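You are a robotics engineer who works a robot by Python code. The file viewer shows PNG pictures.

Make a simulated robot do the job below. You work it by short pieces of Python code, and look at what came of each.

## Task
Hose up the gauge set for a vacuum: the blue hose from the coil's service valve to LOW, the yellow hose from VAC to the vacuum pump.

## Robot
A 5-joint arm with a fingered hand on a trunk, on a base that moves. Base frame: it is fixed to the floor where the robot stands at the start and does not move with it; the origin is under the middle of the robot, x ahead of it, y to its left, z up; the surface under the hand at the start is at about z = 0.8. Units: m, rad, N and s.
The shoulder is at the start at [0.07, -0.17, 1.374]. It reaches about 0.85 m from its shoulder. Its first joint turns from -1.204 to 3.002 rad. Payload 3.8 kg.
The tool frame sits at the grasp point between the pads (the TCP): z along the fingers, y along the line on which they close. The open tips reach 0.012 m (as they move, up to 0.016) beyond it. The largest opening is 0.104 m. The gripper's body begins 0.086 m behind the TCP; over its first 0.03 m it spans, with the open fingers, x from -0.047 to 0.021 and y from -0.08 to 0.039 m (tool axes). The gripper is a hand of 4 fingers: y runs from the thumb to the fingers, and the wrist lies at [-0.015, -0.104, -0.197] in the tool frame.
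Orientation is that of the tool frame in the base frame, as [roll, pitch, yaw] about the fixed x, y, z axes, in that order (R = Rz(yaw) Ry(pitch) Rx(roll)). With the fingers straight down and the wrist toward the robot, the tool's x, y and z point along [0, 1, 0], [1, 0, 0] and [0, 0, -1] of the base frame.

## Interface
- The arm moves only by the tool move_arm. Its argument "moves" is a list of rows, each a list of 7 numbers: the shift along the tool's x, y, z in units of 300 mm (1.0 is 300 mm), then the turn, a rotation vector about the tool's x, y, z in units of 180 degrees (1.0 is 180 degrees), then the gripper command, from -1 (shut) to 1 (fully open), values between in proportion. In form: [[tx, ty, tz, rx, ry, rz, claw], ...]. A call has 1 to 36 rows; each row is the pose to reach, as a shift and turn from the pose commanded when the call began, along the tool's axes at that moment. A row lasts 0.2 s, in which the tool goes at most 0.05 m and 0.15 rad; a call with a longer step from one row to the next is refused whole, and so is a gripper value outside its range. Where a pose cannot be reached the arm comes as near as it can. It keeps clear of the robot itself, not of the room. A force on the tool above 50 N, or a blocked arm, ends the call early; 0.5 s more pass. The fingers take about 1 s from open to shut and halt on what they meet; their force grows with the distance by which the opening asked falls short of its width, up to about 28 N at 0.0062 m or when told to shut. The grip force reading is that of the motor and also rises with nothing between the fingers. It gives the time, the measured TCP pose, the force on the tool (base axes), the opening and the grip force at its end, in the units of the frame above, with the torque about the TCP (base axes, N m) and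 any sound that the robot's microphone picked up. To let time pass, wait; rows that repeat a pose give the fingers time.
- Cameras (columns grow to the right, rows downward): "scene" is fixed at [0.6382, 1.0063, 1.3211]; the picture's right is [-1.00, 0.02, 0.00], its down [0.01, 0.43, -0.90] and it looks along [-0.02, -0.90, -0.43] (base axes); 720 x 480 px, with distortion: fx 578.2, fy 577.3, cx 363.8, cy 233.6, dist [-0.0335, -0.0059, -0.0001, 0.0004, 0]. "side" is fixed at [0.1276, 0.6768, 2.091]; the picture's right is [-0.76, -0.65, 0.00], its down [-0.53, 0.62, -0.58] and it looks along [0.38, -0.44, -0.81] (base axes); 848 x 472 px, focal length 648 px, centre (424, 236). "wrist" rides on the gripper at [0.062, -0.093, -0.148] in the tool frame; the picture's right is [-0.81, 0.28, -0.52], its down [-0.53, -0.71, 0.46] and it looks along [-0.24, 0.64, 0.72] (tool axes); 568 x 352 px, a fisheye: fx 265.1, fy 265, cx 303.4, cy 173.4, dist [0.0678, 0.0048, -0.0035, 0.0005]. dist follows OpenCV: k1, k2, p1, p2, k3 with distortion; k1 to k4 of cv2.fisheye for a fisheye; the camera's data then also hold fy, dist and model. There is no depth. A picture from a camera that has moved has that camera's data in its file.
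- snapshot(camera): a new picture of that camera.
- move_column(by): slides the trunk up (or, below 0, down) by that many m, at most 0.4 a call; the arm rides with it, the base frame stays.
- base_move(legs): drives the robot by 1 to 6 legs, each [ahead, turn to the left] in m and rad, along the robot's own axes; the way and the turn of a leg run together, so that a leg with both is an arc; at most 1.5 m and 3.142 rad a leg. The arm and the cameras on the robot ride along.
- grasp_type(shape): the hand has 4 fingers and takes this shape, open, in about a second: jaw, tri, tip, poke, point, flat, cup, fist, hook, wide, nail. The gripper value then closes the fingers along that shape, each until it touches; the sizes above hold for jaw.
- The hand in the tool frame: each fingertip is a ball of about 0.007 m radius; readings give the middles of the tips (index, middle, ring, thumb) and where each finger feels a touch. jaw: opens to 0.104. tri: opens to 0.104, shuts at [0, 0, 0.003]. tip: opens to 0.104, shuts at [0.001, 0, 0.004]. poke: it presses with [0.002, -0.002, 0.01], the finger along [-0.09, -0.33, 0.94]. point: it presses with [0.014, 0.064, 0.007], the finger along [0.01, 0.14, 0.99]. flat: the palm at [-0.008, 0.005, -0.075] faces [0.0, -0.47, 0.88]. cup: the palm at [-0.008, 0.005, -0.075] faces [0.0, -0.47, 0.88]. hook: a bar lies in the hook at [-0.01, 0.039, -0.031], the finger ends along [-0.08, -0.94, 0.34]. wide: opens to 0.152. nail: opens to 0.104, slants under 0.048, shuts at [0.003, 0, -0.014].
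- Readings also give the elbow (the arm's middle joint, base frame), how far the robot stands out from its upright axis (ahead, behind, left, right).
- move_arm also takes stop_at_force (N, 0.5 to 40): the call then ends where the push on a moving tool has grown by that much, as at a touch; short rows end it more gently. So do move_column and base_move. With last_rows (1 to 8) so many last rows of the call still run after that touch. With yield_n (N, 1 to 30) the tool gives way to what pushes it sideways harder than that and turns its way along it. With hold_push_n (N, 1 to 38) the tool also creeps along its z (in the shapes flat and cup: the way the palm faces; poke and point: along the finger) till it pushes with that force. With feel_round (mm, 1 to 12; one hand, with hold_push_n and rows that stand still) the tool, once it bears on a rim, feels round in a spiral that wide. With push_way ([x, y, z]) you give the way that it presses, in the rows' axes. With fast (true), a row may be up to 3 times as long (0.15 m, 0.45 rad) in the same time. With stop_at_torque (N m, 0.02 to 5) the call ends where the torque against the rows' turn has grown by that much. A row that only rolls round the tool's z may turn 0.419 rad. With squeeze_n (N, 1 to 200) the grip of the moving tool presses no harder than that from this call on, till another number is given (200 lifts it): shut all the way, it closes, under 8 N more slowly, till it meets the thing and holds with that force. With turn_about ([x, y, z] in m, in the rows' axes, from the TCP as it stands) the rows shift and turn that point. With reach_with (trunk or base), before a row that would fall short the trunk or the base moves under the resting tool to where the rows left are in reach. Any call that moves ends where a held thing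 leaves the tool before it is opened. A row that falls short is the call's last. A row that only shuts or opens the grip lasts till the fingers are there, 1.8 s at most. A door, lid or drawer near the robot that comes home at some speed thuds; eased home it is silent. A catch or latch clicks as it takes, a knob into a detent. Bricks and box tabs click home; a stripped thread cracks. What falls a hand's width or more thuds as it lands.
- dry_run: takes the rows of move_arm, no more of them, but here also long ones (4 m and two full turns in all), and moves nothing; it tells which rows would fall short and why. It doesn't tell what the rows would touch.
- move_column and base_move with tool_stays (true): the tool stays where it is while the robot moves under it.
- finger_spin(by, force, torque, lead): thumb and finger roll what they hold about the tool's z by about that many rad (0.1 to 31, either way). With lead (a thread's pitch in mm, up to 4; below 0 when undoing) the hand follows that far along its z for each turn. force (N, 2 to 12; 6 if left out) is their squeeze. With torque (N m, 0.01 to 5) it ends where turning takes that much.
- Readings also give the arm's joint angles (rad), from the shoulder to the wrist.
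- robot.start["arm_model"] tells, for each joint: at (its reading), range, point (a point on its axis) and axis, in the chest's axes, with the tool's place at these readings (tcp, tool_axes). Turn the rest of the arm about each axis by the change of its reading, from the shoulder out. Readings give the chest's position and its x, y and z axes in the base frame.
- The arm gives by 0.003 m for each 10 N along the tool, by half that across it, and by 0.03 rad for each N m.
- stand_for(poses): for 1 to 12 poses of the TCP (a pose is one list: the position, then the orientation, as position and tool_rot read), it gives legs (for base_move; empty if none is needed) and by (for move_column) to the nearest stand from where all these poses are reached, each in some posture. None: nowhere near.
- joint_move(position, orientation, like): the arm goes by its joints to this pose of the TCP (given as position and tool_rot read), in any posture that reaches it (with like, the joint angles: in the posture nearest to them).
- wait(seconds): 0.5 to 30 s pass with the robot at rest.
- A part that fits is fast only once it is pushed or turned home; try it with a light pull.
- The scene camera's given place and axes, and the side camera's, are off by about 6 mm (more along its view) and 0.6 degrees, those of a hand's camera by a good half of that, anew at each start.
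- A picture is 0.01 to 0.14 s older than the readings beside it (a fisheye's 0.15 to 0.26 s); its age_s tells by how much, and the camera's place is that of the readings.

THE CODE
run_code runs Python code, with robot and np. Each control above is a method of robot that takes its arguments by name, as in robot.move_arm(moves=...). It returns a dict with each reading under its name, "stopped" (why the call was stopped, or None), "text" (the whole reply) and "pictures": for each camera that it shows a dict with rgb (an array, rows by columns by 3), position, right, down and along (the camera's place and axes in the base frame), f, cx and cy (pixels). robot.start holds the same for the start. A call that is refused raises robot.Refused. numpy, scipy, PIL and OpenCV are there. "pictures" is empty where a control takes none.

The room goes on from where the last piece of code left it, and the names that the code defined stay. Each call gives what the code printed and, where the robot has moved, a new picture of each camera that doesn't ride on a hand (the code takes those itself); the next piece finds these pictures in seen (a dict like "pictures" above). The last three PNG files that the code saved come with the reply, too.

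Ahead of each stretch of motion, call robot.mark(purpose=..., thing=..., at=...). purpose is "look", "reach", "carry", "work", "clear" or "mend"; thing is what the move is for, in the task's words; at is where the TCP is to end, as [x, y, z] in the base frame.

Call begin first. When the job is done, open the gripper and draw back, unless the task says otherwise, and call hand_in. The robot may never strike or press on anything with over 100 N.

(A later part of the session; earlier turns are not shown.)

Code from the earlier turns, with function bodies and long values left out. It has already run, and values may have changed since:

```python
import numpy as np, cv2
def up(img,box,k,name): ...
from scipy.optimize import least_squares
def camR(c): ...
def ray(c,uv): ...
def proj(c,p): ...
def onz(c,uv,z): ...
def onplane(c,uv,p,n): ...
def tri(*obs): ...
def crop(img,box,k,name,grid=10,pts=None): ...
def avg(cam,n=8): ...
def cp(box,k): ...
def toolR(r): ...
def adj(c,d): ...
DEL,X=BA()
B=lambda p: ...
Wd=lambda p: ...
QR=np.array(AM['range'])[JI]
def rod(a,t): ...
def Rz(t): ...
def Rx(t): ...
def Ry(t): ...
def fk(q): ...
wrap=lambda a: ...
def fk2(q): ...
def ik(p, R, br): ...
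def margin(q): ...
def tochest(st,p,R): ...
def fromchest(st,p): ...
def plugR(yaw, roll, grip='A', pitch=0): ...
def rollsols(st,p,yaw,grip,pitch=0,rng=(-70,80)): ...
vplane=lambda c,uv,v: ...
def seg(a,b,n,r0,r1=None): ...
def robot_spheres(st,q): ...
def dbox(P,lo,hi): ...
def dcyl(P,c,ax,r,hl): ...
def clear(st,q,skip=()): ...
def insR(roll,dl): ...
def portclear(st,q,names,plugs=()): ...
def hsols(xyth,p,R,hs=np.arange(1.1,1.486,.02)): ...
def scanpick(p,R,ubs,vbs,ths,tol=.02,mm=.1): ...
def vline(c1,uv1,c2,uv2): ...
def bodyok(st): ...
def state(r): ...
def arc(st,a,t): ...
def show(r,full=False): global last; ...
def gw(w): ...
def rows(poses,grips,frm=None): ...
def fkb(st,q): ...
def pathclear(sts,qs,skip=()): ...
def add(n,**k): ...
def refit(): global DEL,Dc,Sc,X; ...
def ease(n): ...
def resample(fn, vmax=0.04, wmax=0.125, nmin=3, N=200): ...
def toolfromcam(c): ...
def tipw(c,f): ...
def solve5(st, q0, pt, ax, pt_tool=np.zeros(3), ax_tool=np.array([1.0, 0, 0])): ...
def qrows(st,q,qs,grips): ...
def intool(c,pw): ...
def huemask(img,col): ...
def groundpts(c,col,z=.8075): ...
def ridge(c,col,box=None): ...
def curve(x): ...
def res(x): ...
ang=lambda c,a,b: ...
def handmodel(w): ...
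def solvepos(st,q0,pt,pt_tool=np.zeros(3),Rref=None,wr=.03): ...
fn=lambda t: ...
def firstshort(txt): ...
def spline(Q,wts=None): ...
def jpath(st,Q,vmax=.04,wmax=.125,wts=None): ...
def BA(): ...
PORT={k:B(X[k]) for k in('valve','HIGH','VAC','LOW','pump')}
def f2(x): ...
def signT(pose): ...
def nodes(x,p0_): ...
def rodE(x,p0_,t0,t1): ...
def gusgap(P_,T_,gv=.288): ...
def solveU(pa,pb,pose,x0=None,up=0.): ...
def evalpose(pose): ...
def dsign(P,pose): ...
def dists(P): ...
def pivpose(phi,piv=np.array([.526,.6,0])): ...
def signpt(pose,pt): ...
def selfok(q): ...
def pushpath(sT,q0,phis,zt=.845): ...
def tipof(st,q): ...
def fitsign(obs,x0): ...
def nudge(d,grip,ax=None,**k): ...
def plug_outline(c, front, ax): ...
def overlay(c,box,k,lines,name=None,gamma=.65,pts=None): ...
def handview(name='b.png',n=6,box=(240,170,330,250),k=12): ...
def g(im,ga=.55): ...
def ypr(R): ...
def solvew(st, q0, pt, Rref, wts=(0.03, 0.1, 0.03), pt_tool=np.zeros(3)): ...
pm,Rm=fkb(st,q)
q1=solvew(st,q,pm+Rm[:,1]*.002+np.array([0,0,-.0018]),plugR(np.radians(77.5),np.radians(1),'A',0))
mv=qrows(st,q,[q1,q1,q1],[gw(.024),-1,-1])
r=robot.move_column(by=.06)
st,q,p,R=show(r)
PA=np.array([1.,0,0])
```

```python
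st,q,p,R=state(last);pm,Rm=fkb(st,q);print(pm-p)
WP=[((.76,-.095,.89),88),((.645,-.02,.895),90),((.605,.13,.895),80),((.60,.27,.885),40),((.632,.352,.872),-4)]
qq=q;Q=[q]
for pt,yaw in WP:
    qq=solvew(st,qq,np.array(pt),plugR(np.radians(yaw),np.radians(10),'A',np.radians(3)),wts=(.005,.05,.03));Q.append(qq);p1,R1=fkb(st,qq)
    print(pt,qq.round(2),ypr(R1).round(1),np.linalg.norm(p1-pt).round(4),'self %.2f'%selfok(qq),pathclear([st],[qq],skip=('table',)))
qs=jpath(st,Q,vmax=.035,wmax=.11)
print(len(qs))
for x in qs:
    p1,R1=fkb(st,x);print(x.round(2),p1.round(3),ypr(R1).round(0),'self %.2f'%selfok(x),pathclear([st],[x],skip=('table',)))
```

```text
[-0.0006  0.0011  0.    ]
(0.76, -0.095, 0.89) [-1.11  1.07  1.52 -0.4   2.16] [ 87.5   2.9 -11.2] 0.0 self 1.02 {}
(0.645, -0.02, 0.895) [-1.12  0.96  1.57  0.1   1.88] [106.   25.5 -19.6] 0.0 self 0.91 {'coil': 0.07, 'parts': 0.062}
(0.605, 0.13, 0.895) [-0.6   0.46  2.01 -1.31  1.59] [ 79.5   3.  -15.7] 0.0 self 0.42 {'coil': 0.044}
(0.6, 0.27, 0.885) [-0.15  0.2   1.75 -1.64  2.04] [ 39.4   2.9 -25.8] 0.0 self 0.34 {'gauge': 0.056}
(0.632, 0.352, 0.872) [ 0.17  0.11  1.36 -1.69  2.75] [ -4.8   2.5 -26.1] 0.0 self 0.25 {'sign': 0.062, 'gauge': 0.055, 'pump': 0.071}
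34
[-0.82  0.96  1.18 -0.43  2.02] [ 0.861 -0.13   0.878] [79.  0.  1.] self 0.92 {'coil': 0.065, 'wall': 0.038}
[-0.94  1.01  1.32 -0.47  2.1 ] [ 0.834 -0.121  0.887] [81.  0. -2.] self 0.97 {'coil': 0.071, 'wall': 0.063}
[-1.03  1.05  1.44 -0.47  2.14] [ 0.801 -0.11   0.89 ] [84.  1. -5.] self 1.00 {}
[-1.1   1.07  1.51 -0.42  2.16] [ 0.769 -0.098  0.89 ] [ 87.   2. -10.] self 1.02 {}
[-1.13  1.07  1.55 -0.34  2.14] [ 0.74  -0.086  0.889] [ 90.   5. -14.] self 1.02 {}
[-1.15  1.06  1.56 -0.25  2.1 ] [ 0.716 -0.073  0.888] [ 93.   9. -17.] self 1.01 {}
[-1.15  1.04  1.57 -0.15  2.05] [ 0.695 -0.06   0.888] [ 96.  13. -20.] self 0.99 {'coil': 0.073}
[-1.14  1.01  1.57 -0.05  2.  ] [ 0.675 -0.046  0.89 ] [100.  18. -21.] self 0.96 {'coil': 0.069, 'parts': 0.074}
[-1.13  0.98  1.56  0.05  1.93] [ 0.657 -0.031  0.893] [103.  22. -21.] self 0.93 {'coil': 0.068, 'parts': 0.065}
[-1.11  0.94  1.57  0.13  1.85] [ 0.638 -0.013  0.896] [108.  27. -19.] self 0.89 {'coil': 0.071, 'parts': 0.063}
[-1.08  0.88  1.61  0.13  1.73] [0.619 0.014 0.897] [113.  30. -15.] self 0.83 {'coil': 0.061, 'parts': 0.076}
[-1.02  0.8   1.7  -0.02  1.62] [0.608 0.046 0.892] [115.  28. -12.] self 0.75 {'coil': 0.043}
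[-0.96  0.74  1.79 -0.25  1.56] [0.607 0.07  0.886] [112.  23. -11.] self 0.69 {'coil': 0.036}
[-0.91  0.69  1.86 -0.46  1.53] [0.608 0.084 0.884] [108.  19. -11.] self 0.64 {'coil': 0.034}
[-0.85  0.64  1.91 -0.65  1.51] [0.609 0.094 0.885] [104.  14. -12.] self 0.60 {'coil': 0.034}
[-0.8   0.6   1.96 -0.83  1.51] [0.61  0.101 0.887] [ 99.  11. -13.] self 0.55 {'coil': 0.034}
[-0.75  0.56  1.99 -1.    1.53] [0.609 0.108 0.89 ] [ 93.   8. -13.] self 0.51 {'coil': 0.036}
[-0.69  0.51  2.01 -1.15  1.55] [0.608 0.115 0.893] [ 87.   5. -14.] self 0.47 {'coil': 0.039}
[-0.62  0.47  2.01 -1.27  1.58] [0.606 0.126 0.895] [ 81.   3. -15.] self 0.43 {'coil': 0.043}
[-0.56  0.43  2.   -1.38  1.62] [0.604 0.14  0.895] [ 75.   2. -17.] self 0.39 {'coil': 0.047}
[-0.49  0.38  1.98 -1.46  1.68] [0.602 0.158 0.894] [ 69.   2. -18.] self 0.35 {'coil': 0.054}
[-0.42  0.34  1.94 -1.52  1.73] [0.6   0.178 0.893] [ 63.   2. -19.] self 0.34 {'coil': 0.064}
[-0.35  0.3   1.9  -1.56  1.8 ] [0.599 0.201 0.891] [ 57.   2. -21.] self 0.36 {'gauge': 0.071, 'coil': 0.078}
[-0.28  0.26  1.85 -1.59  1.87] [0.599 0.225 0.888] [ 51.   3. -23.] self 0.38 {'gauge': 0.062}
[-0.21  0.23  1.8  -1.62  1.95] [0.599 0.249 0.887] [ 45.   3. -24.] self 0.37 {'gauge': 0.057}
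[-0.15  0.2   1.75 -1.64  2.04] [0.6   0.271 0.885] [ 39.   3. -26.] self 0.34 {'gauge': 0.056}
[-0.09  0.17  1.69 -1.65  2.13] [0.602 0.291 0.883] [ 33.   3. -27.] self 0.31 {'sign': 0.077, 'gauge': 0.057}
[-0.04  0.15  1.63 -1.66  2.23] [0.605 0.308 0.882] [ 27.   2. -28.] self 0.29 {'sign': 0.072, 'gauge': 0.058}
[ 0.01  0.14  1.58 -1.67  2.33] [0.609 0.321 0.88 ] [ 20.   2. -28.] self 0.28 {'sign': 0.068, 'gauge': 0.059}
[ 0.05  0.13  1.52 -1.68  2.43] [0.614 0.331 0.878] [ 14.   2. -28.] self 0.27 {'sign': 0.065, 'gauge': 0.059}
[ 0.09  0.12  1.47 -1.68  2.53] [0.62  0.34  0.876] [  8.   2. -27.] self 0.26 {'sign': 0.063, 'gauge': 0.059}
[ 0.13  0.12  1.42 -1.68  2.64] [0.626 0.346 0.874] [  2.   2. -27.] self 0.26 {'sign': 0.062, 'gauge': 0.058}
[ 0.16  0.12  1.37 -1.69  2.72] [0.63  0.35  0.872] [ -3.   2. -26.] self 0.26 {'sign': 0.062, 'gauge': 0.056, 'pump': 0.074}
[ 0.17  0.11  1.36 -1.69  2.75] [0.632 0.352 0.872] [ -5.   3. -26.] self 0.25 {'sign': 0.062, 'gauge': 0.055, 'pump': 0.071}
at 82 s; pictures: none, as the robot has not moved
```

```python
def smooth(st,q0,qN,pts,yaws,grip='A',pitch=3,sp=.008,sy=15,spi=8,sa=.06,init=None,mg=.1):
    n=len(pts);sg=1 if grip=='A' else -1
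    def res(x):
        Q=np.vstack([q0,x.reshape(n,5),qN]);o=[]
        for i in range(n):
            p_,R_=fkb(st,Q[i+1]);a=sg*R_[:,0]
            o+=list((p_-pts[i])/sp)+[((np.degrees(np.arctan2(a[1],a[0]))-yaws[i]+180)%360-180)/sy,(np.degrees(np.arcsin(a[2]))-pitch)/spi]
        return np.r_[o,(np.diff(Q,2,axis=0)/sa).ravel()]
    x0=np.linspace(q0,qN,n+2)[1:-1] if init is None else np.array(init)
    lo=np.tile(QR[:,0]+mg,n);hi=np.tile(QR[:,1]-mg,n)
    o=least_squares(res,np.clip(x0.ravel(),lo+1e-3,hi-1e-3),bounds=(lo,hi))
    return [q0]+list(o.x.reshape(n,5))+[qN]
def report(st,qs,skip=('table',)):
    for x in qs:
        p1,R1=fkb(st,x);print(x.round(2),p1.round(3),ypr(R1).round(0),'self %.2f'%selfok(x),pathclear([st],[x],skip=skip))
qN=solve5(st,Q[-1],PORT['LOW']+[-.034,0,0],np.array([np.cos(np.radians(-4)),np.sin(np.radians(-4)),0]),pt_tool=np.array([.019,.003,.002]))
pts=np.array([(.80,-.11,.885),(.72,-.07,.89),(.65,-.01,.895),(.615,.07,.895),(.60,.16,.893),(.595,.25,.885),(.605,.32,.877)])
Q=smooth(st,q,qN,pts,[82,88,90,88,75,50,22])
qs=jpath(st,Q,vmax=.04,wmax=.11);print(len(qs));report(st,qs)
mv=qrows(st,q,qs,-1);print(robot.dry_run(moves=mv)['text'])
```

```text
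24
[-0.79  0.94  1.18 -0.46  1.97] [ 0.858 -0.129  0.872] [79. -1.  2.] self 0.89 {'coil': 0.057, 'wall': 0.041}
[-0.86  0.95  1.33 -0.58  1.95] [ 0.827 -0.117  0.874] [82. -5.  0.] self 0.90 {'coil': 0.049, 'wall': 0.07}
[-0.92  0.95  1.48 -0.69  1.92] [ 0.792 -0.103  0.876] [84. -7. -2.] self 0.90 {'coil': 0.06}
[-0.95  0.93  1.6  -0.78  1.91] [ 0.757 -0.088  0.879] [85. -8. -4.] self 0.88 {'coil': 0.075}
[-0.97  0.9   1.71 -0.87  1.89] [ 0.724 -0.07   0.882] [86. -7. -6.] self 0.85 {'coil': 0.064}
[-0.96  0.86  1.81 -0.95  1.87] [ 0.692 -0.049  0.885] [85. -6. -8.] self 0.81 {'coil': 0.056}
[-0.94  0.8   1.9  -1.03  1.86] [ 0.664 -0.024  0.889] [83. -4. -9.] self 0.75 {'coil': 0.061, 'parts': 0.074}
[-0.9   0.73  1.96 -1.1   1.86] [0.641 0.007 0.892] [ 80.  -2. -11.] self 0.68 {'coil': 0.064}
[-0.83  0.65  2.   -1.17  1.87] [0.625 0.04  0.895] [ 75.   1. -12.] self 0.60 {'coil': 0.05}
[-0.76  0.57  2.02 -1.24  1.89] [0.615 0.072 0.896] [ 70.   4. -14.] self 0.53 {'coil': 0.046}
[-0.68  0.5   2.03 -1.29  1.91] [0.608 0.103 0.895] [ 65.   6. -16.] self 0.46 {'coil': 0.049}
[-0.61  0.44  2.01 -1.34  1.95] [0.603 0.132 0.894] [ 59.   8. -18.] self 0.40 {'coil': 0.055}
[-0.53  0.38  1.99 -1.38  1.99] [0.6   0.161 0.893] [ 53.   9. -21.] self 0.34 {'coil': 0.062}
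[-0.46  0.32  1.95 -1.42  2.03] [0.598 0.189 0.89 ] [ 48.  10. -23.] self 0.29 {'coil': 0.075}
[-0.38  0.27  1.91 -1.47  2.09] [0.597 0.217 0.888] [ 42.  10. -25.] self 0.30 {}
[-0.3   0.23  1.85 -1.5   2.15] [0.596 0.243 0.885] [ 36.   9. -27.] self 0.33 {'gauge': 0.073}
[-0.22  0.19  1.79 -1.54  2.22] [0.597 0.269 0.882] [ 30.   8. -29.] self 0.33 {'sign': 0.079, 'gauge': 0.069}
[-0.13  0.16  1.71 -1.58  2.3 ] [0.6   0.291 0.879] [ 24.   6. -30.] self 0.30 {'sign': 0.072, 'gauge': 0.068}
[-0.05  0.14  1.63 -1.62  2.38] [0.604 0.311 0.876] [ 18.   4. -30.] self 0.28 {'sign': 0.066, 'gauge': 0.067}
[ 0.02  0.13  1.54 -1.65  2.46] [0.61  0.327 0.874] [ 13.   3. -29.] self 0.27 {'sign': 0.063, 'gauge': 0.065}
[ 0.1   0.12  1.45 -1.68  2.55] [0.617 0.338 0.872] [  7.   1. -27.] self 0.26 {'sign': 0.061, 'gauge': 0.058}
[ 0.17  0.11  1.36 -1.71  2.63] [0.624 0.347 0.871] [  2.   0. -24.] self 0.25 {'sign': 0.062, 'gauge': 0.054}
[ 0.22  0.11  1.29 -1.74  2.7 ] [0.63  0.353 0.872] [ -2.   0. -22.] self 0.25 {'sign': 0.063, 'gauge': 0.053, 'pump': 0.07}
[ 0.24  0.11  1.26 -1.75  2.72] [0.633 0.355 0.872] [ -4.  -0. -22.] self 0.25 {'sign': 0.064, 'gauge': 0.051, 'pump': 0.067}
every row is in reach
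fingertips at the last pose, as now bent (base frame): [[0.598, 0.411, 0.863], [0.581, 0.41, 0.864], [0.565, 0.404, 0.934], [0.589, 0.434, 0.875]]
at 82 s; pictures: scene, side
```

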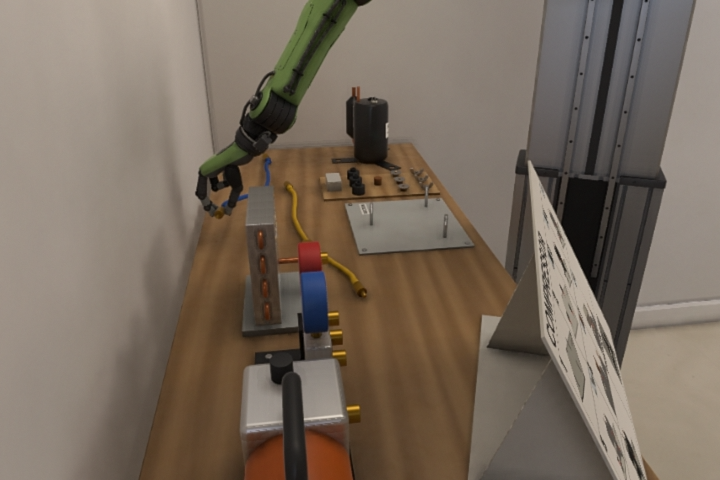

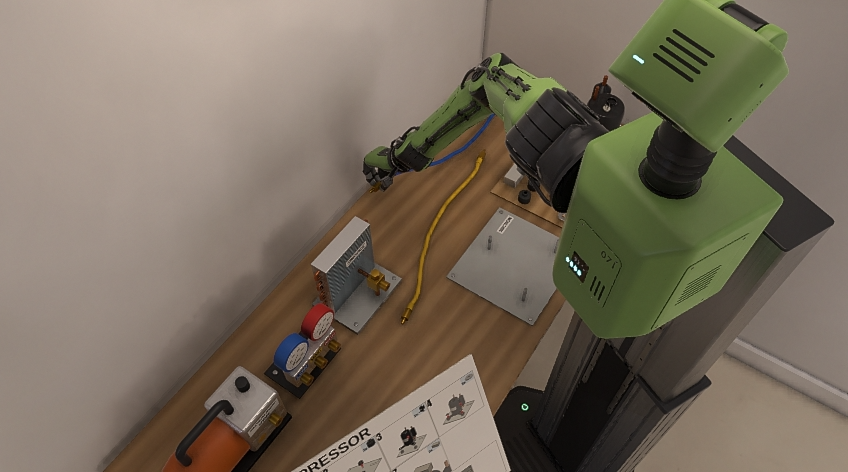

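```python
pts=np.array([(.80,-.11,.885),(.72,-.07,.89),(.655,-.01,.895),(.622,.07,.895),(.61,.16,.893),(.602,.24,.888),(.60,.30,.88),(.612,.337,.875)])
Q=smooth(st,q,qN,pts,[83,90,94,92,82,62,40,16],sy=4,spi=4,sa=.1)
qs=jpath(st,Q,vmax=.04,wmax=.115);print(len(qs));report(st,qs)
mv=qrows(st,q,qs,-1);print(robot.dry_run(moves=mv)['text'])
```

```text
26
[-0.81  0.95  1.18 -0.43  1.99] [ 0.857 -0.129  0.873] [79. -0.  1.] self 0.90 {'coil': 0.062, 'wall': 0.041}
[-0.9   0.97  1.32 -0.48  2.02] [ 0.826 -0.117  0.877] [82. -1. -2.] self 0.93 {'coil': 0.063, 'wall': 0.07}
[-0.97  0.99  1.45 -0.54  2.02] [ 0.79  -0.103  0.879] [85. -2. -5.] self 0.94 {'coil': 0.073}
[-1.02  0.99  1.58 -0.59  2.  ] [ 0.754 -0.086  0.881] [88. -2. -7.] self 0.94 {}
[-1.05  0.97  1.69 -0.66  1.96] [ 0.72  -0.067  0.883] [ 90.  -2. -10.] self 0.92 {'coil': 0.066}
[-1.04  0.93  1.79 -0.73  1.9 ] [ 0.689 -0.045  0.886] [ 92.  -1. -11.] self 0.88 {'coil': 0.055}
[-1.01  0.87  1.88 -0.81  1.82] [ 0.662 -0.017  0.89 ] [ 94.  -0. -12.] self 0.82 {'coil': 0.059, 'parts': 0.074}
[-0.95  0.79  1.95 -0.9   1.74] [0.641 0.016 0.893] [ 94.   1. -13.] self 0.74 {'coil': 0.051}
[-0.86  0.69  1.99 -1.    1.66] [0.627 0.052 0.895] [ 92.   3. -13.] self 0.65 {'coil': 0.038}
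[-0.75  0.59  2.01 -1.1   1.6 ] [0.619 0.09  0.895] [ 89.   4. -13.] self 0.55 {'coil': 0.03}
[-0.64  0.5   2.   -1.19  1.58] [0.614 0.129 0.895] [ 84.   6. -14.] self 0.46 {'coil': 0.035}
[-0.53  0.41  1.97 -1.29  1.59] [0.61  0.166 0.893] [ 78.   7. -17.] self 0.38 {'coil': 0.051}
[-0.43  0.35  1.93 -1.36  1.63] [0.607 0.197 0.891] [ 72.   7. -19.] self 0.34 {'gauge': 0.064, 'coil': 0.072}
[-0.35  0.3   1.89 -1.43  1.68] [0.603 0.223 0.889] [ 66.   7. -21.] self 0.35 {'gauge': 0.054}
[-0.28  0.25  1.84 -1.48  1.75] [0.601 0.246 0.887] [ 59.   7. -24.] self 0.37 {'gauge': 0.05}
[-0.21  0.22  1.79 -1.52  1.83] [0.599 0.266 0.885] [ 53.   6. -26.] self 0.36 {'gauge': 0.051}
[-0.15  0.19  1.74 -1.56  1.91] [0.599 0.284 0.883] [ 47.   5. -27.] self 0.33 {'gauge': 0.053}
[-0.1   0.17  1.68 -1.59  2.01] [0.6   0.299 0.881] [ 40.   4. -28.] self 0.31 {'sign': 0.076, 'gauge': 0.055}
[-0.05  0.15  1.63 -1.62  2.1 ] [0.602 0.312 0.879] [ 34.   3. -28.] self 0.29 {'sign': 0.071, 'gauge': 0.056}
[ 0.    0.14  1.57 -1.64  2.2 ] [0.605 0.324 0.877] [ 28.   2. -28.] self 0.28 {'sign': 0.067, 'gauge': 0.056}
[ 0.05  0.13  1.52 -1.66  2.31] [0.61  0.333 0.876] [ 21.   1. -28.] self 0.27 {'sign': 0.065, 'gauge': 0.056}
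[ 0.1   0.12  1.46 -1.68  2.41] [0.615 0.34  0.874] [ 15.   0. -27.] self 0.26 {'sign': 0.063, 'gauge': 0.056}
[ 0.14  0.12  1.4  -1.7   2.51] [0.621 0.346 0.873] [  9.  -0. -25.] self 0.26 {'sign': 0.063, 'gauge': 0.056}
[ 0.19  0.12  1.33 -1.73  2.61] [0.627 0.351 0.872] [  3.  -0. -24.] self 0.26 {'sign': 0.063, 'gauge': 0.055, 'pump': 0.075}
[ 0.23  0.11  1.28 -1.74  2.69] [0.631 0.354 0.872] [ -2.  -0. -22.] self 0.25 {'sign': 0.064, 'gauge': 0.052, 'pump': 0.069}
[ 0.24  0.11  1.26 -1.75  2.72] [0.633 0.355 0.872] [ -4.  -0. -22.] self 0.25 {'sign': 0.064, 'gauge': 0.051, 'pump': 0.067}
every row is in reach
fingertips at the last pose, as now bent (base frame): [[0.598, 0.411, 0.863], [0.581, 0.41, 0.864], [0.565, 0.404, 0.934], [0.589, 0.434, 0.875]]
at 82 s; pictures: scene, side
```

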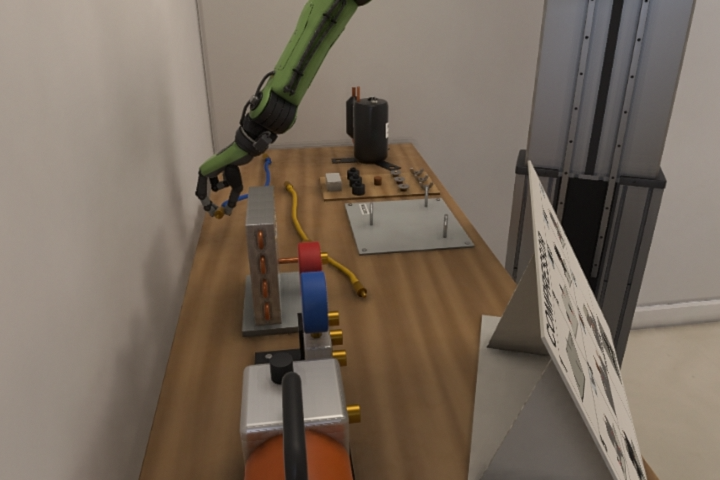

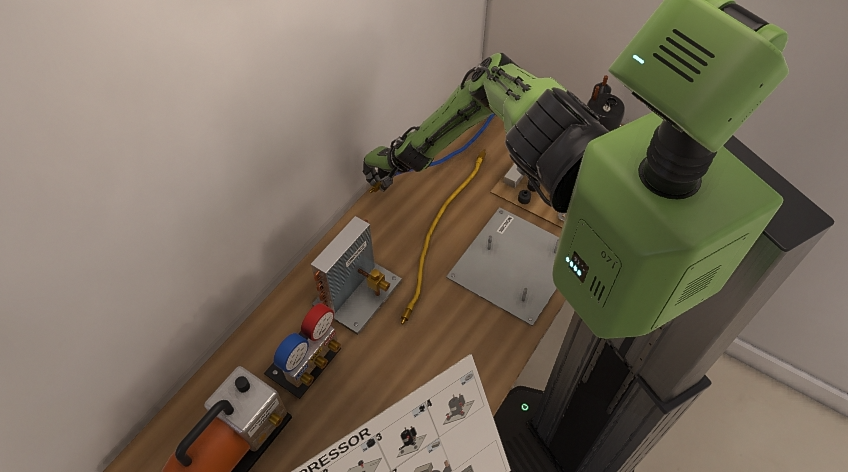

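```python
QC=qs
r=robot.move_arm(moves=mv[:14])
st,q,p,R=show(r)
PF=np.array([.019,.002,.002])
W34,W34c=handview('a.png',n=4)
```

```text
t 85.2 stopped None | base [0.2213 0.0616] hd 64.2 h 1.4635 q [-0.344  0.295  1.888 -1.435  1.677]
  tcp [0.603  0.2233 0.8888] x [0.4087 0.9048 0.1197] y [ 0.8653 -0.3424 -0.366 ] F [ 0.0679  0.5961 -0.4   ] M [ 0.0131 -0.0619  0.03  ] w 0.0157 gf 19.9
   fingertips: [[0.0097, 0.0138, 0.0032], [-0.0081, 0.0153, 0.0024], [-0.0249, -0.0036, -0.0664], [0.0002, -0.0108, 0.0016]]
   touch: [[0.0075, 0.0101, 0.003], [-0.0069, 0.0112, 0.0044], -, [0.0012, -0.0063, 0.0018]]
   joints allow a turn about the tool's z of: [0.175, -0.349]
at 85 s; pictures: scene, side, a.png
```

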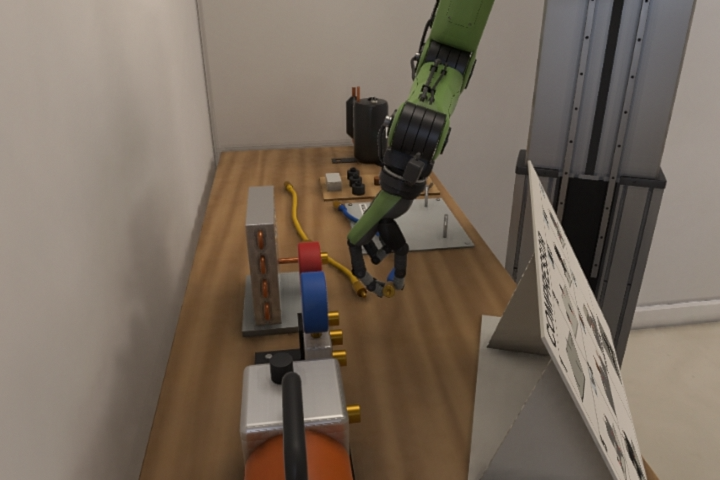

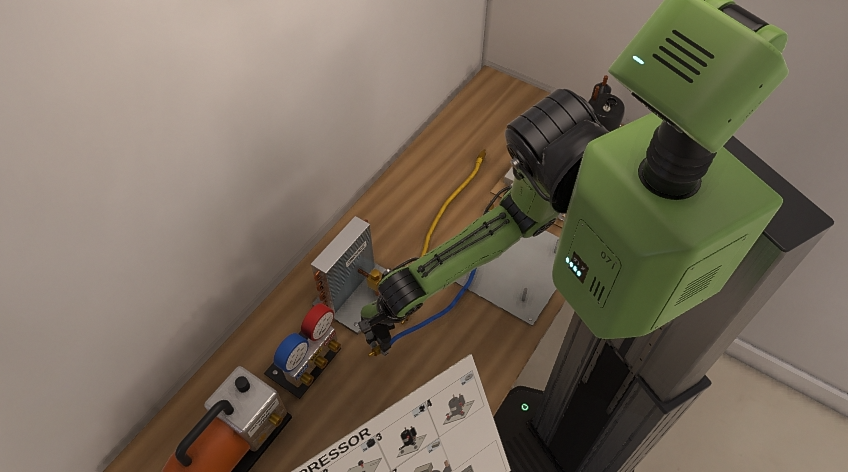

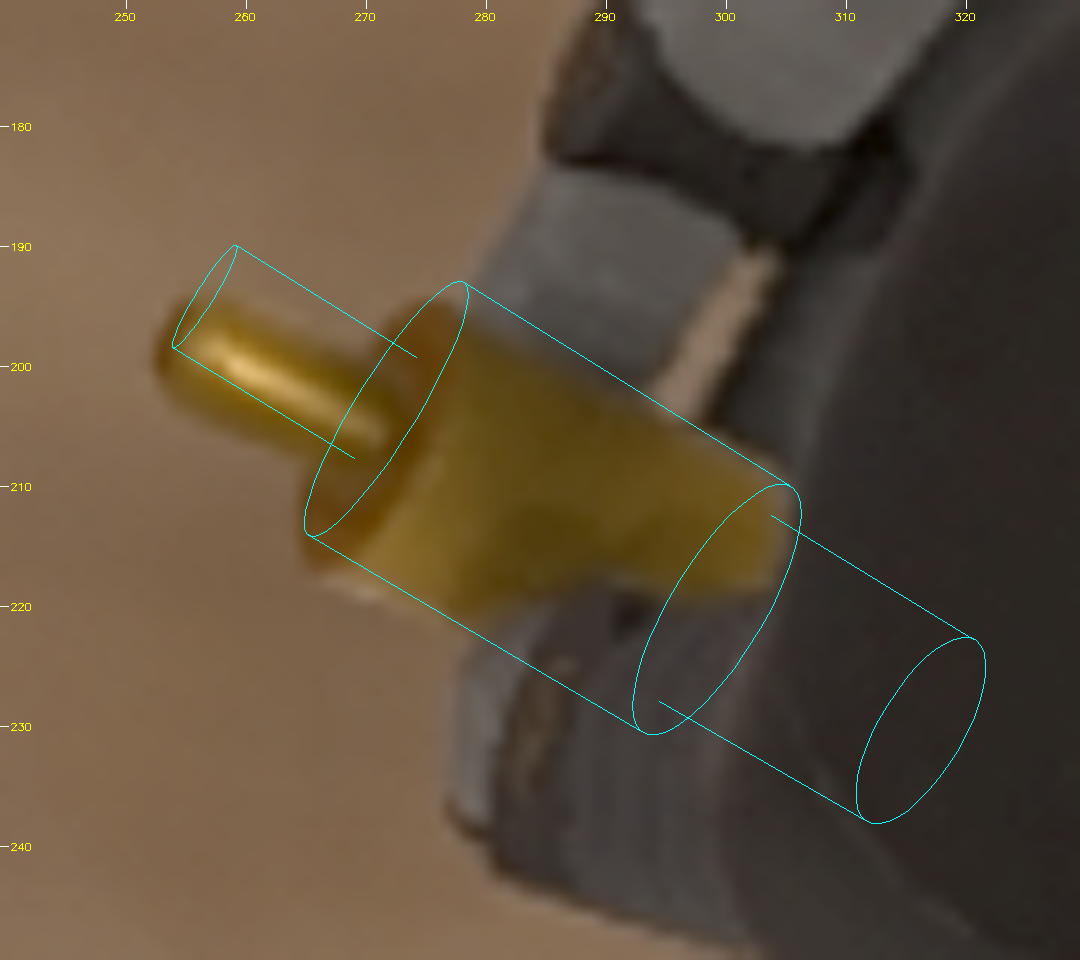

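```python
st,q,p,R=state(last)
mv=qrows(st,q,QC[14:],-1)
r=robot.move_arm(moves=mv)
st,q,p,R=show(r)
_=avg('wrist',2);W35=avg('wrist',5);S35=avg('scene',4);W35c=adj(W35,DEL['W']);S35c=adj(S35,DEL['S'])
pc_,Rc_=toolfromcam(W35)
def portlines(c,name):
    t=np.linspace(0,2*np.pi,40)[:,None];P=PORT[name];e1=np.array([0,1.,0]);e2=np.array([0,0,1.])
    return [proj(c,np.array([Wd(x) for x in P+[s_,0,0]+r_*(np.cos(t)*e1+np.sin(t)*e2)])) for s_,r_ in((0,.009),(0,.004),(.018,.009))]
overlay(W35c,(200,150,320,240),10,plug_outline(W35c,pc_+Rc_@PF,Rc_@PA)+portlines(W35c,'LOW'),'a.png')
overlay(S35c,(315,320,405,385),13,plug_outline(S35c,pc_+Rc_@PF,Rc_@PA)+portlines(S35c,'LOW'),'b.png')
```

```text
t 88.7 stopped None | base [0.2213 0.0603] hd 64.2 h 1.4629 q [ 0.246  0.112  1.251 -1.744  2.721]
  tcp [0.6335 0.3543 0.8716] x [ 0.9974 -0.0714  0.001 ] y [-0.066  -0.9268 -0.3696] F [ 0.6842 -0.1786 -0.9   ] M [-0.0301 -0.0872  0.15  ] w 0.0152 gf 20.3
   fingertips: [[0.0084, 0.0149, 0.004], [-0.0087, 0.0151, 0.0033], [-0.0249, -0.0036, -0.0664], [0.0002, -0.0108, 0.0016]]
   touch: [[0.0071, 0.0091, 0.0025], [-0.0084, 0.0124, 0.0045], -, [0.0016, -0.0058, 0.0028]]
   joints allow a turn about the tool's z of: [0.0, 0.0]
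at 89 s; pictures: scene, side, a.png, b.png
```

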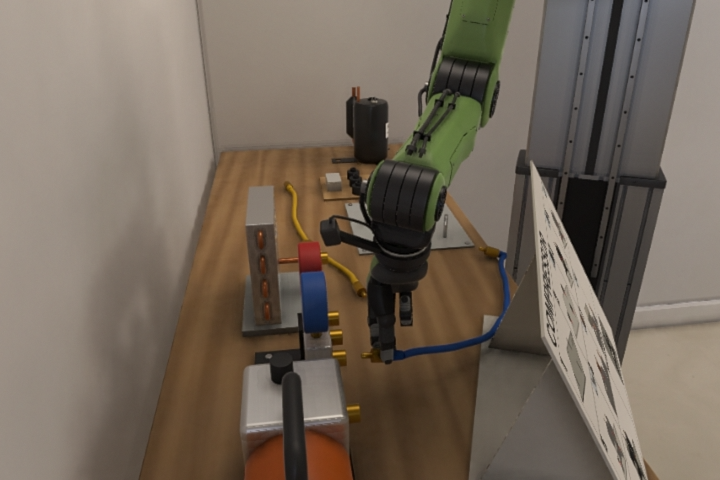

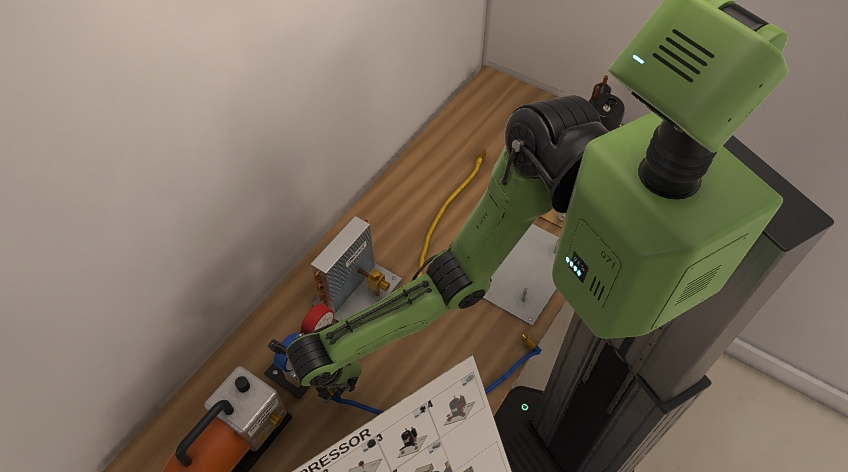

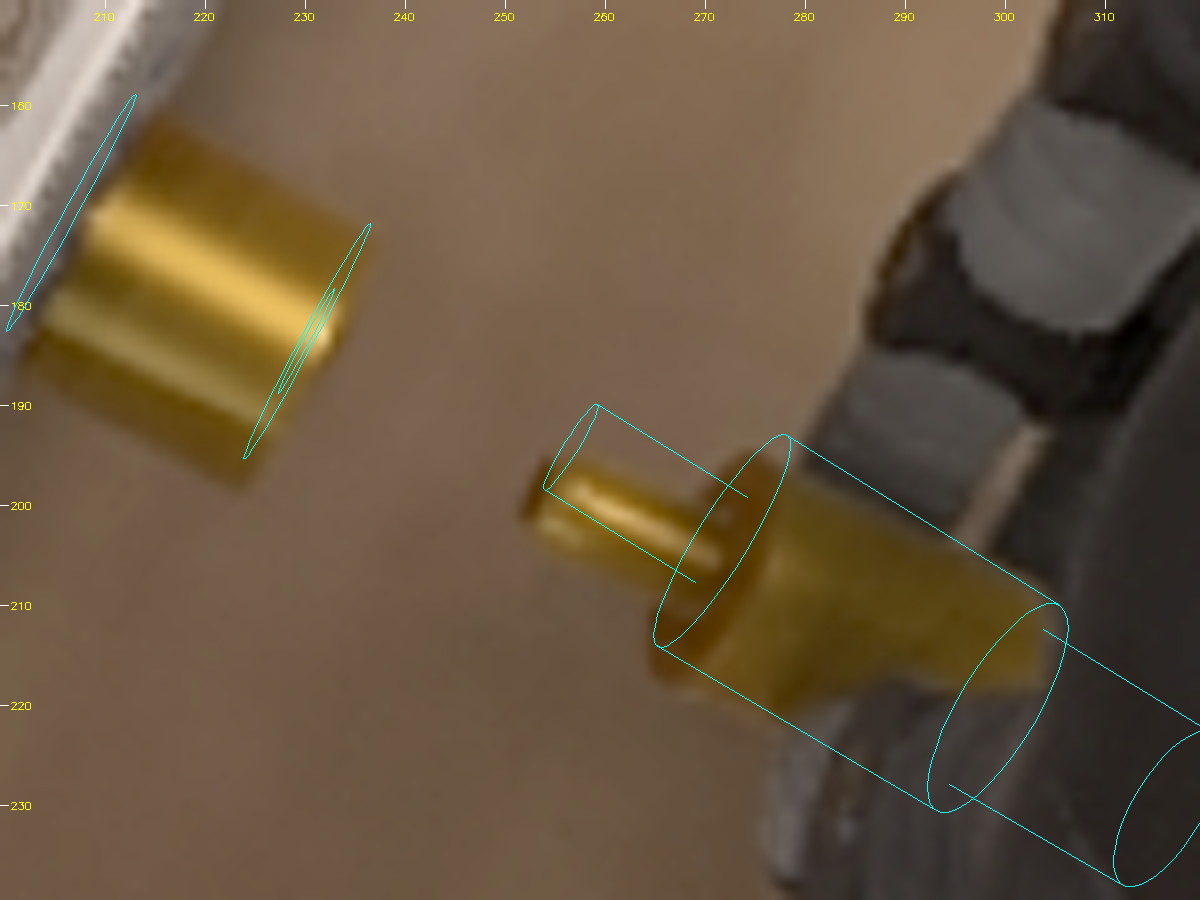

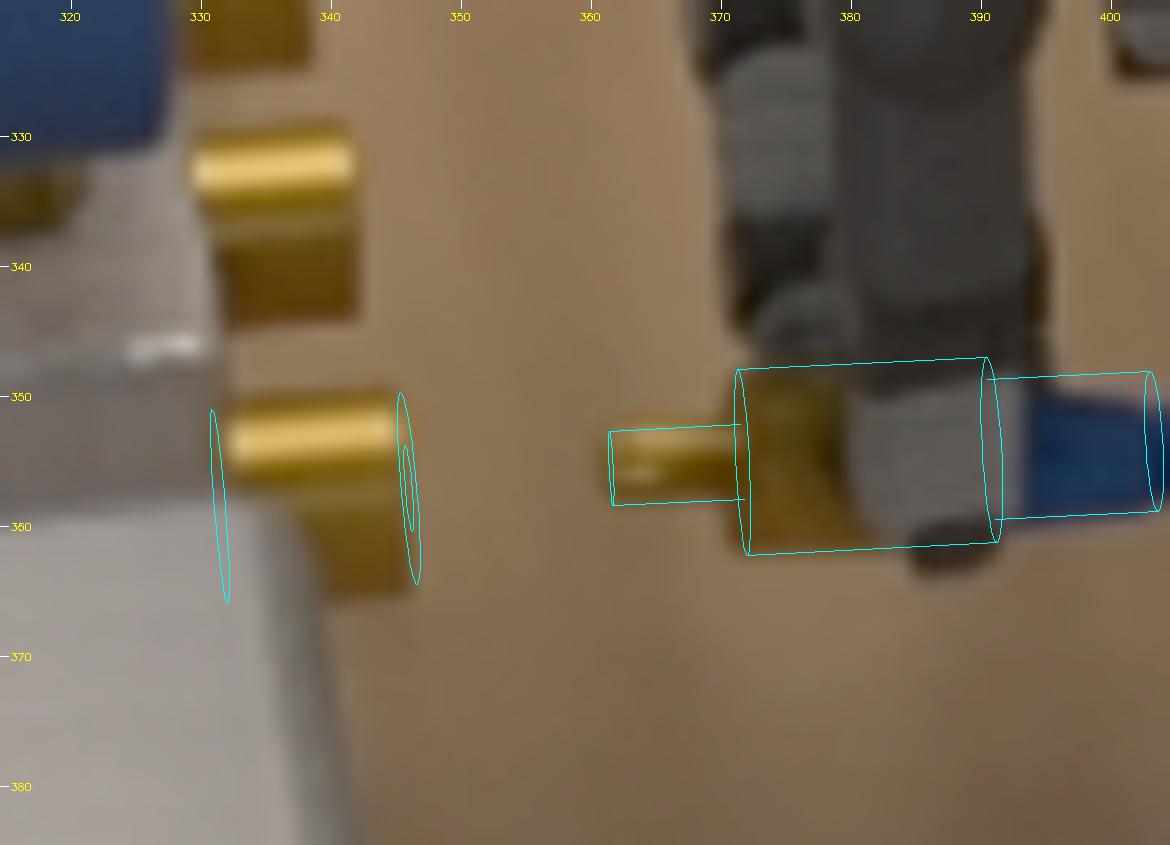

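```python
def tri2(cs,uvs):
    o=least_squares(lambda x:np.concatenate([proj(c,Wd(x)[None])[0]-np.array(uv) for c,uv in zip(cs,uvs)]),np.array([.66,.3,.87]))
    return o.x,o.fun
def linefit(cs,lines,P,a0):
    # direction through P whose image has the given slope (dy/dx) in each camera
    def res(x):
        a=np.array([np.cos(x[0])*np.cos(x[1]),np.sin(x[0])*np.cos(x[1]),np.sin(x[1])]);o=[]
        for c,s in zip(cs,lines):
            uv=proj(c,np.array([Wd(P-a*.01),Wd(P+a*.01)]));d=uv[1]-uv[0];o.append(np.arctan(d[1]/d[0])-np.arctan(s))
        return o
    return np.degrees(least_squares(res,a0).x)
cs=[W35c,S35c]
Pp,e=tri2(cs,[(230.85,186.1),(345.8,357.3)]);print('port',Pp,e)
Pf,e=tri2(cs,[(271,206.1),(371.2,355.2)]);print('front',Pf,e)
Pt,e=tri2(cs,[(253.3,198.3),(361,355.4)]);print('tip',Pt,e)
print('plug dir',linefit(cs,[.44,-.02],Pf,[0,0]),'port dir',linefit(cs,[.545,-.045],Pp+[.009,0,0],[0,0]))
st,q,p,R=state(last);print('front in tool',R.T@(Pf-p),'tip',R.T@(Pt-p))
crop(g(W35['rgb'],.5),(245,180,315,230),17,'a.png')
crop(g(S35['rgb'],.6),(325,340,415,372),14,'b.png')
```

```text
port [0.6832 0.3781 0.7632] [-22.3748  22.3752   5.75    -5.75  ]
front [ 0.6298  0.0915 -0.1966] [-32.4499  32.4501  -7.9999   8.0001]
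tip [0.671  0.3488 0.7067] [-27.4998  27.5002  -2.8      2.8   ]
plug dir [13.6863 32.8733] port dir [-1.2056  3.8285]
front in tool [0.0141 0.6386 0.8956] tip [0.0376 0.0636 0.1522]
at 89 s; pictures: a.png, b.png
```

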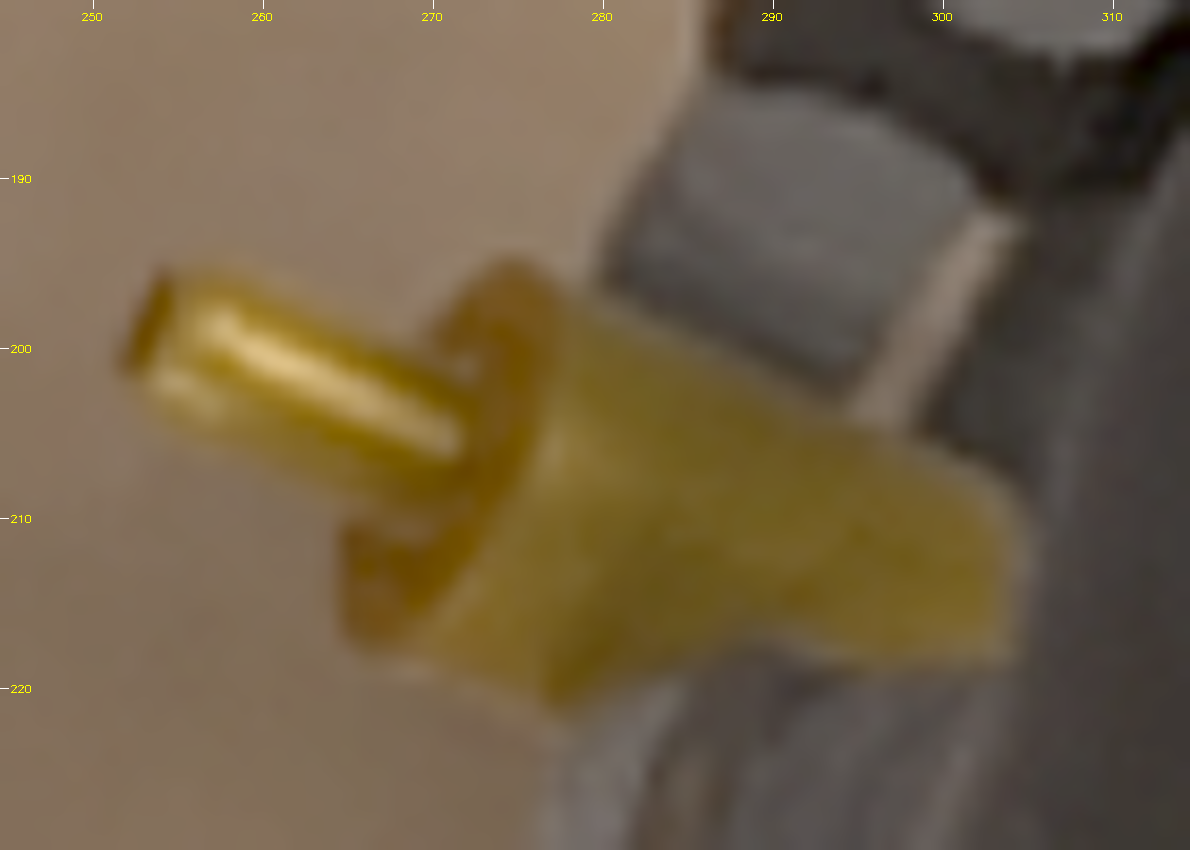

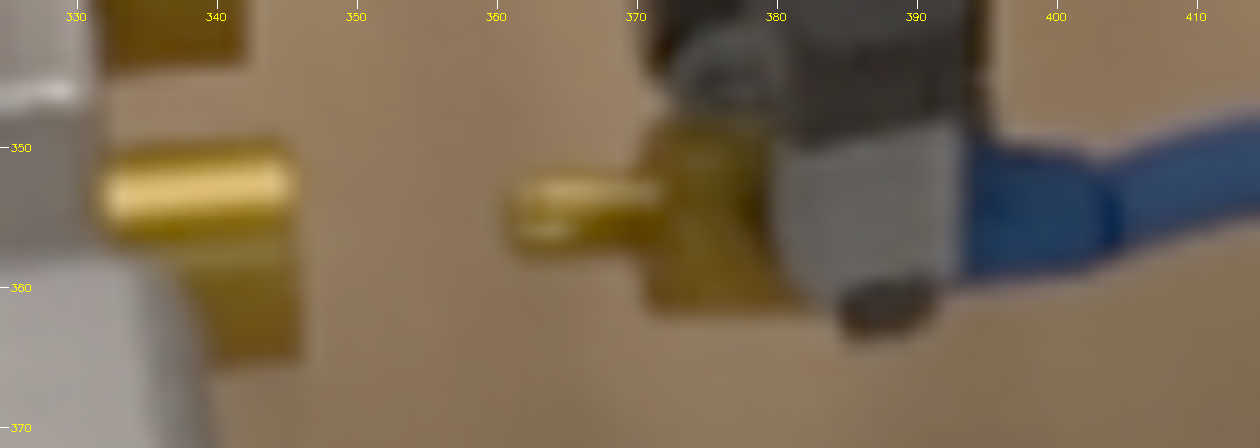

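```python
def pj(c,P): return np.asarray(proj(c,np.array([Wd(x) for x in np.atleast_2d(P)]))).reshape(-1,2)
def tri2(cs,uvs):
    o=least_squares(lambda x:np.concatenate([pj(c,x)[0]-np.array(uv) for c,uv in zip(cs,uvs)]),np.array([.66,.3,.87]))
    return o.x,o.fun.round(2)
Pp,e=tri2(cs,[(230.85,186.1),(345.8,357.3)]);print('port',Pp,e)
Pf,e=tri2(cs,[(270.7,206.1),(371.0,355.1)]);print('front',Pf,e)
Pt,e=tri2(cs,[(253.0,198.6),(361,355.4)]);print('tip',Pt,e)
print('plug dir',linefit(cs,[.43,-.015],Pf,[0,0]),'port dir',linefit(cs,[.545,-.045],Pp+[.009,0,0],[0,0]))
print('front in tool',R.T@(Pf-p),'tip',R.T@(Pt-p))
d=Pt-Pf;print(np.degrees([np.arctan2(d[1],d[0]),np.arcsin(d[2]/np.linalg.norm(d))]),np.linalg.norm(d))
print([B(ray(c,uv)[1]) for c,uv in zip(cs,[(253.0,198.6),(361,355.4)])])
```

```text
port [0.6846 0.353  0.8701] [-0.43 -0.27  0.93 -0.07]
front [0.6535 0.3523 0.8695] [-0.29 -0.13  0.55 -0.16]
tip [0.6671 0.3536 0.8714] [ 0.06  0.03 -0.12  0.02]
plug dir [5.4953 9.6792] port dir [0.4976 3.8163]
front in tool [0.0201 0.0013 0.0018] tip [ 0.0335 -0.0015  0.0009]
[5.6997 7.7951] 0.013725858608806986
[array([-0.151 , -0.1518, -0.9768]), array([-0.1084, -0.7823, -0.6134])]
at 89 s; pictures: none, as the robot has not moved
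```

```python
def dirv(yaw,pitch): 
    y,p_=np.radians([yaw,pitch]);return np.array([np.cos(y)*np.cos(p_),np.sin(y)*np.cos(p_),np.sin(p_)])
st,q,p,R=state(last);pm,Rm=fkb(st,q)
TIPt=R.T@(Pt-p);AXt=R.T@dirv(5.5,7.5);off=pm-p
print(TIPt,AXt)
qs=[];qq=q
for a in(.5,1.):
    tgt=Pt+(Pp+[-.005,0,0]-Pt)*a
    qq=solve5(st,qq,tgt+off,dirv(5.5*(1-a),7.5*(1-a)),pt_tool=TIPt,ax_tool=AXt);qs.append(qq)
report(st,qs)
for d in(0,.007,.0137):
    x=solve5(st,qq,Pp+[d,0,0]+off,dirv(0,0),pt_tool=TIPt,ax_tool=AXt);report(st,[x]);print(portclear(st,x,['VAC','pump']))
mv=qrows(st,q,qs,-1);print(np.round(mv,3))
r=robot.move_arm(moves=mv)
st,q,p,R=show(r)
def looks(k=5,wb=(215,160,315,235),sb=(325,338,405,374)):
    global Wn,Sn,Wnc,Snc,cs
    _=avg('wrist',2);Wn=avg('wrist',k);Sn=avg('scene',k);Wnc=adj(Wn,DEL['W']);Snc=adj(Sn,DEL['S']);cs=[Wnc,Snc]
    crop(g(Wn['rgb'],.55),wb,int(1300/(wb[2]-wb[0])),'a.png');crop(g(Sn['rgb'],.6),sb,int(1300/(sb[2]-sb[0])),'b.png')
looks()
```

```text
[ 0.0335 -0.0015  0.0009] [ 0.9777 -0.2014 -0.0593]
[ 0.37  0.11  1.05 -1.81  2.75] [0.64  0.356 0.872] [ -8.  -2. -14.] self 0.25 {'sign': 0.075, 'gauge': 0.038, 'pump': 0.053}
[ 0.54  0.12  0.75 -1.81  2.78] [0.646 0.358 0.873] [-11.  -5.  -7.] self 0.27 {'gauge': 0.025, 'pump': 0.039}
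[ 0.55  0.12  0.72 -1.8   2.77] [0.651 0.358 0.873] [-11.  -5.  -7.] self 0.29 {'gauge': 0.02, 'pump': 0.035}
0.02627488102746269
[ 0.58  0.13  0.67 -1.78  2.76] [0.658 0.358 0.873] [-11.  -5.  -7.] self 0.30 {'gauge': 0.013, 'pump': 0.031}
0.020396363333154865
[ 0.6   0.14  0.62 -1.76  2.75] [0.665 0.358 0.873] [-11.  -5.  -6.] self 0.32 {'gauge': 0.006, 'pump': 0.027}
0.015360568707320579
[[ 0.021 -0.008 -0.001 -0.04  -0.007  0.023 -1.   ]
 [ 0.043 -0.016 -0.001 -0.08  -0.016  0.045 -1.   ]]
t 89.9 stopped None | base [0.2191 0.0602] hd 64.2 h 1.4632 q [ 0.529  0.119  0.766 -1.819  2.777]
  tcp [0.6455 0.3565 0.8746] x [ 0.9777 -0.1936 -0.0819] y [-0.2025 -0.9718 -0.1209] F [-1.0389 -0.2842  0.5   ] M [-0.0465 -0.0551  0.16  ] w 0.0153 gf 19.9
   fingertips: [[0.0083, 0.0153, 0.0045], [-0.0086, 0.0145, 0.002], [-0.0249, -0.0036, -0.0664], [0.004, -0.011, 0.0019]]
   touch: [[0.0075, 0.0113, 0.0036], [-0.0117, 0.0092, 0.0071], -, [0.0043, -0.0063, 0.0026]]
   joints allow a turn about the tool's z of: [0.0, 0.0]
at 91 s; pictures: scene, side, a.png, b.png
```

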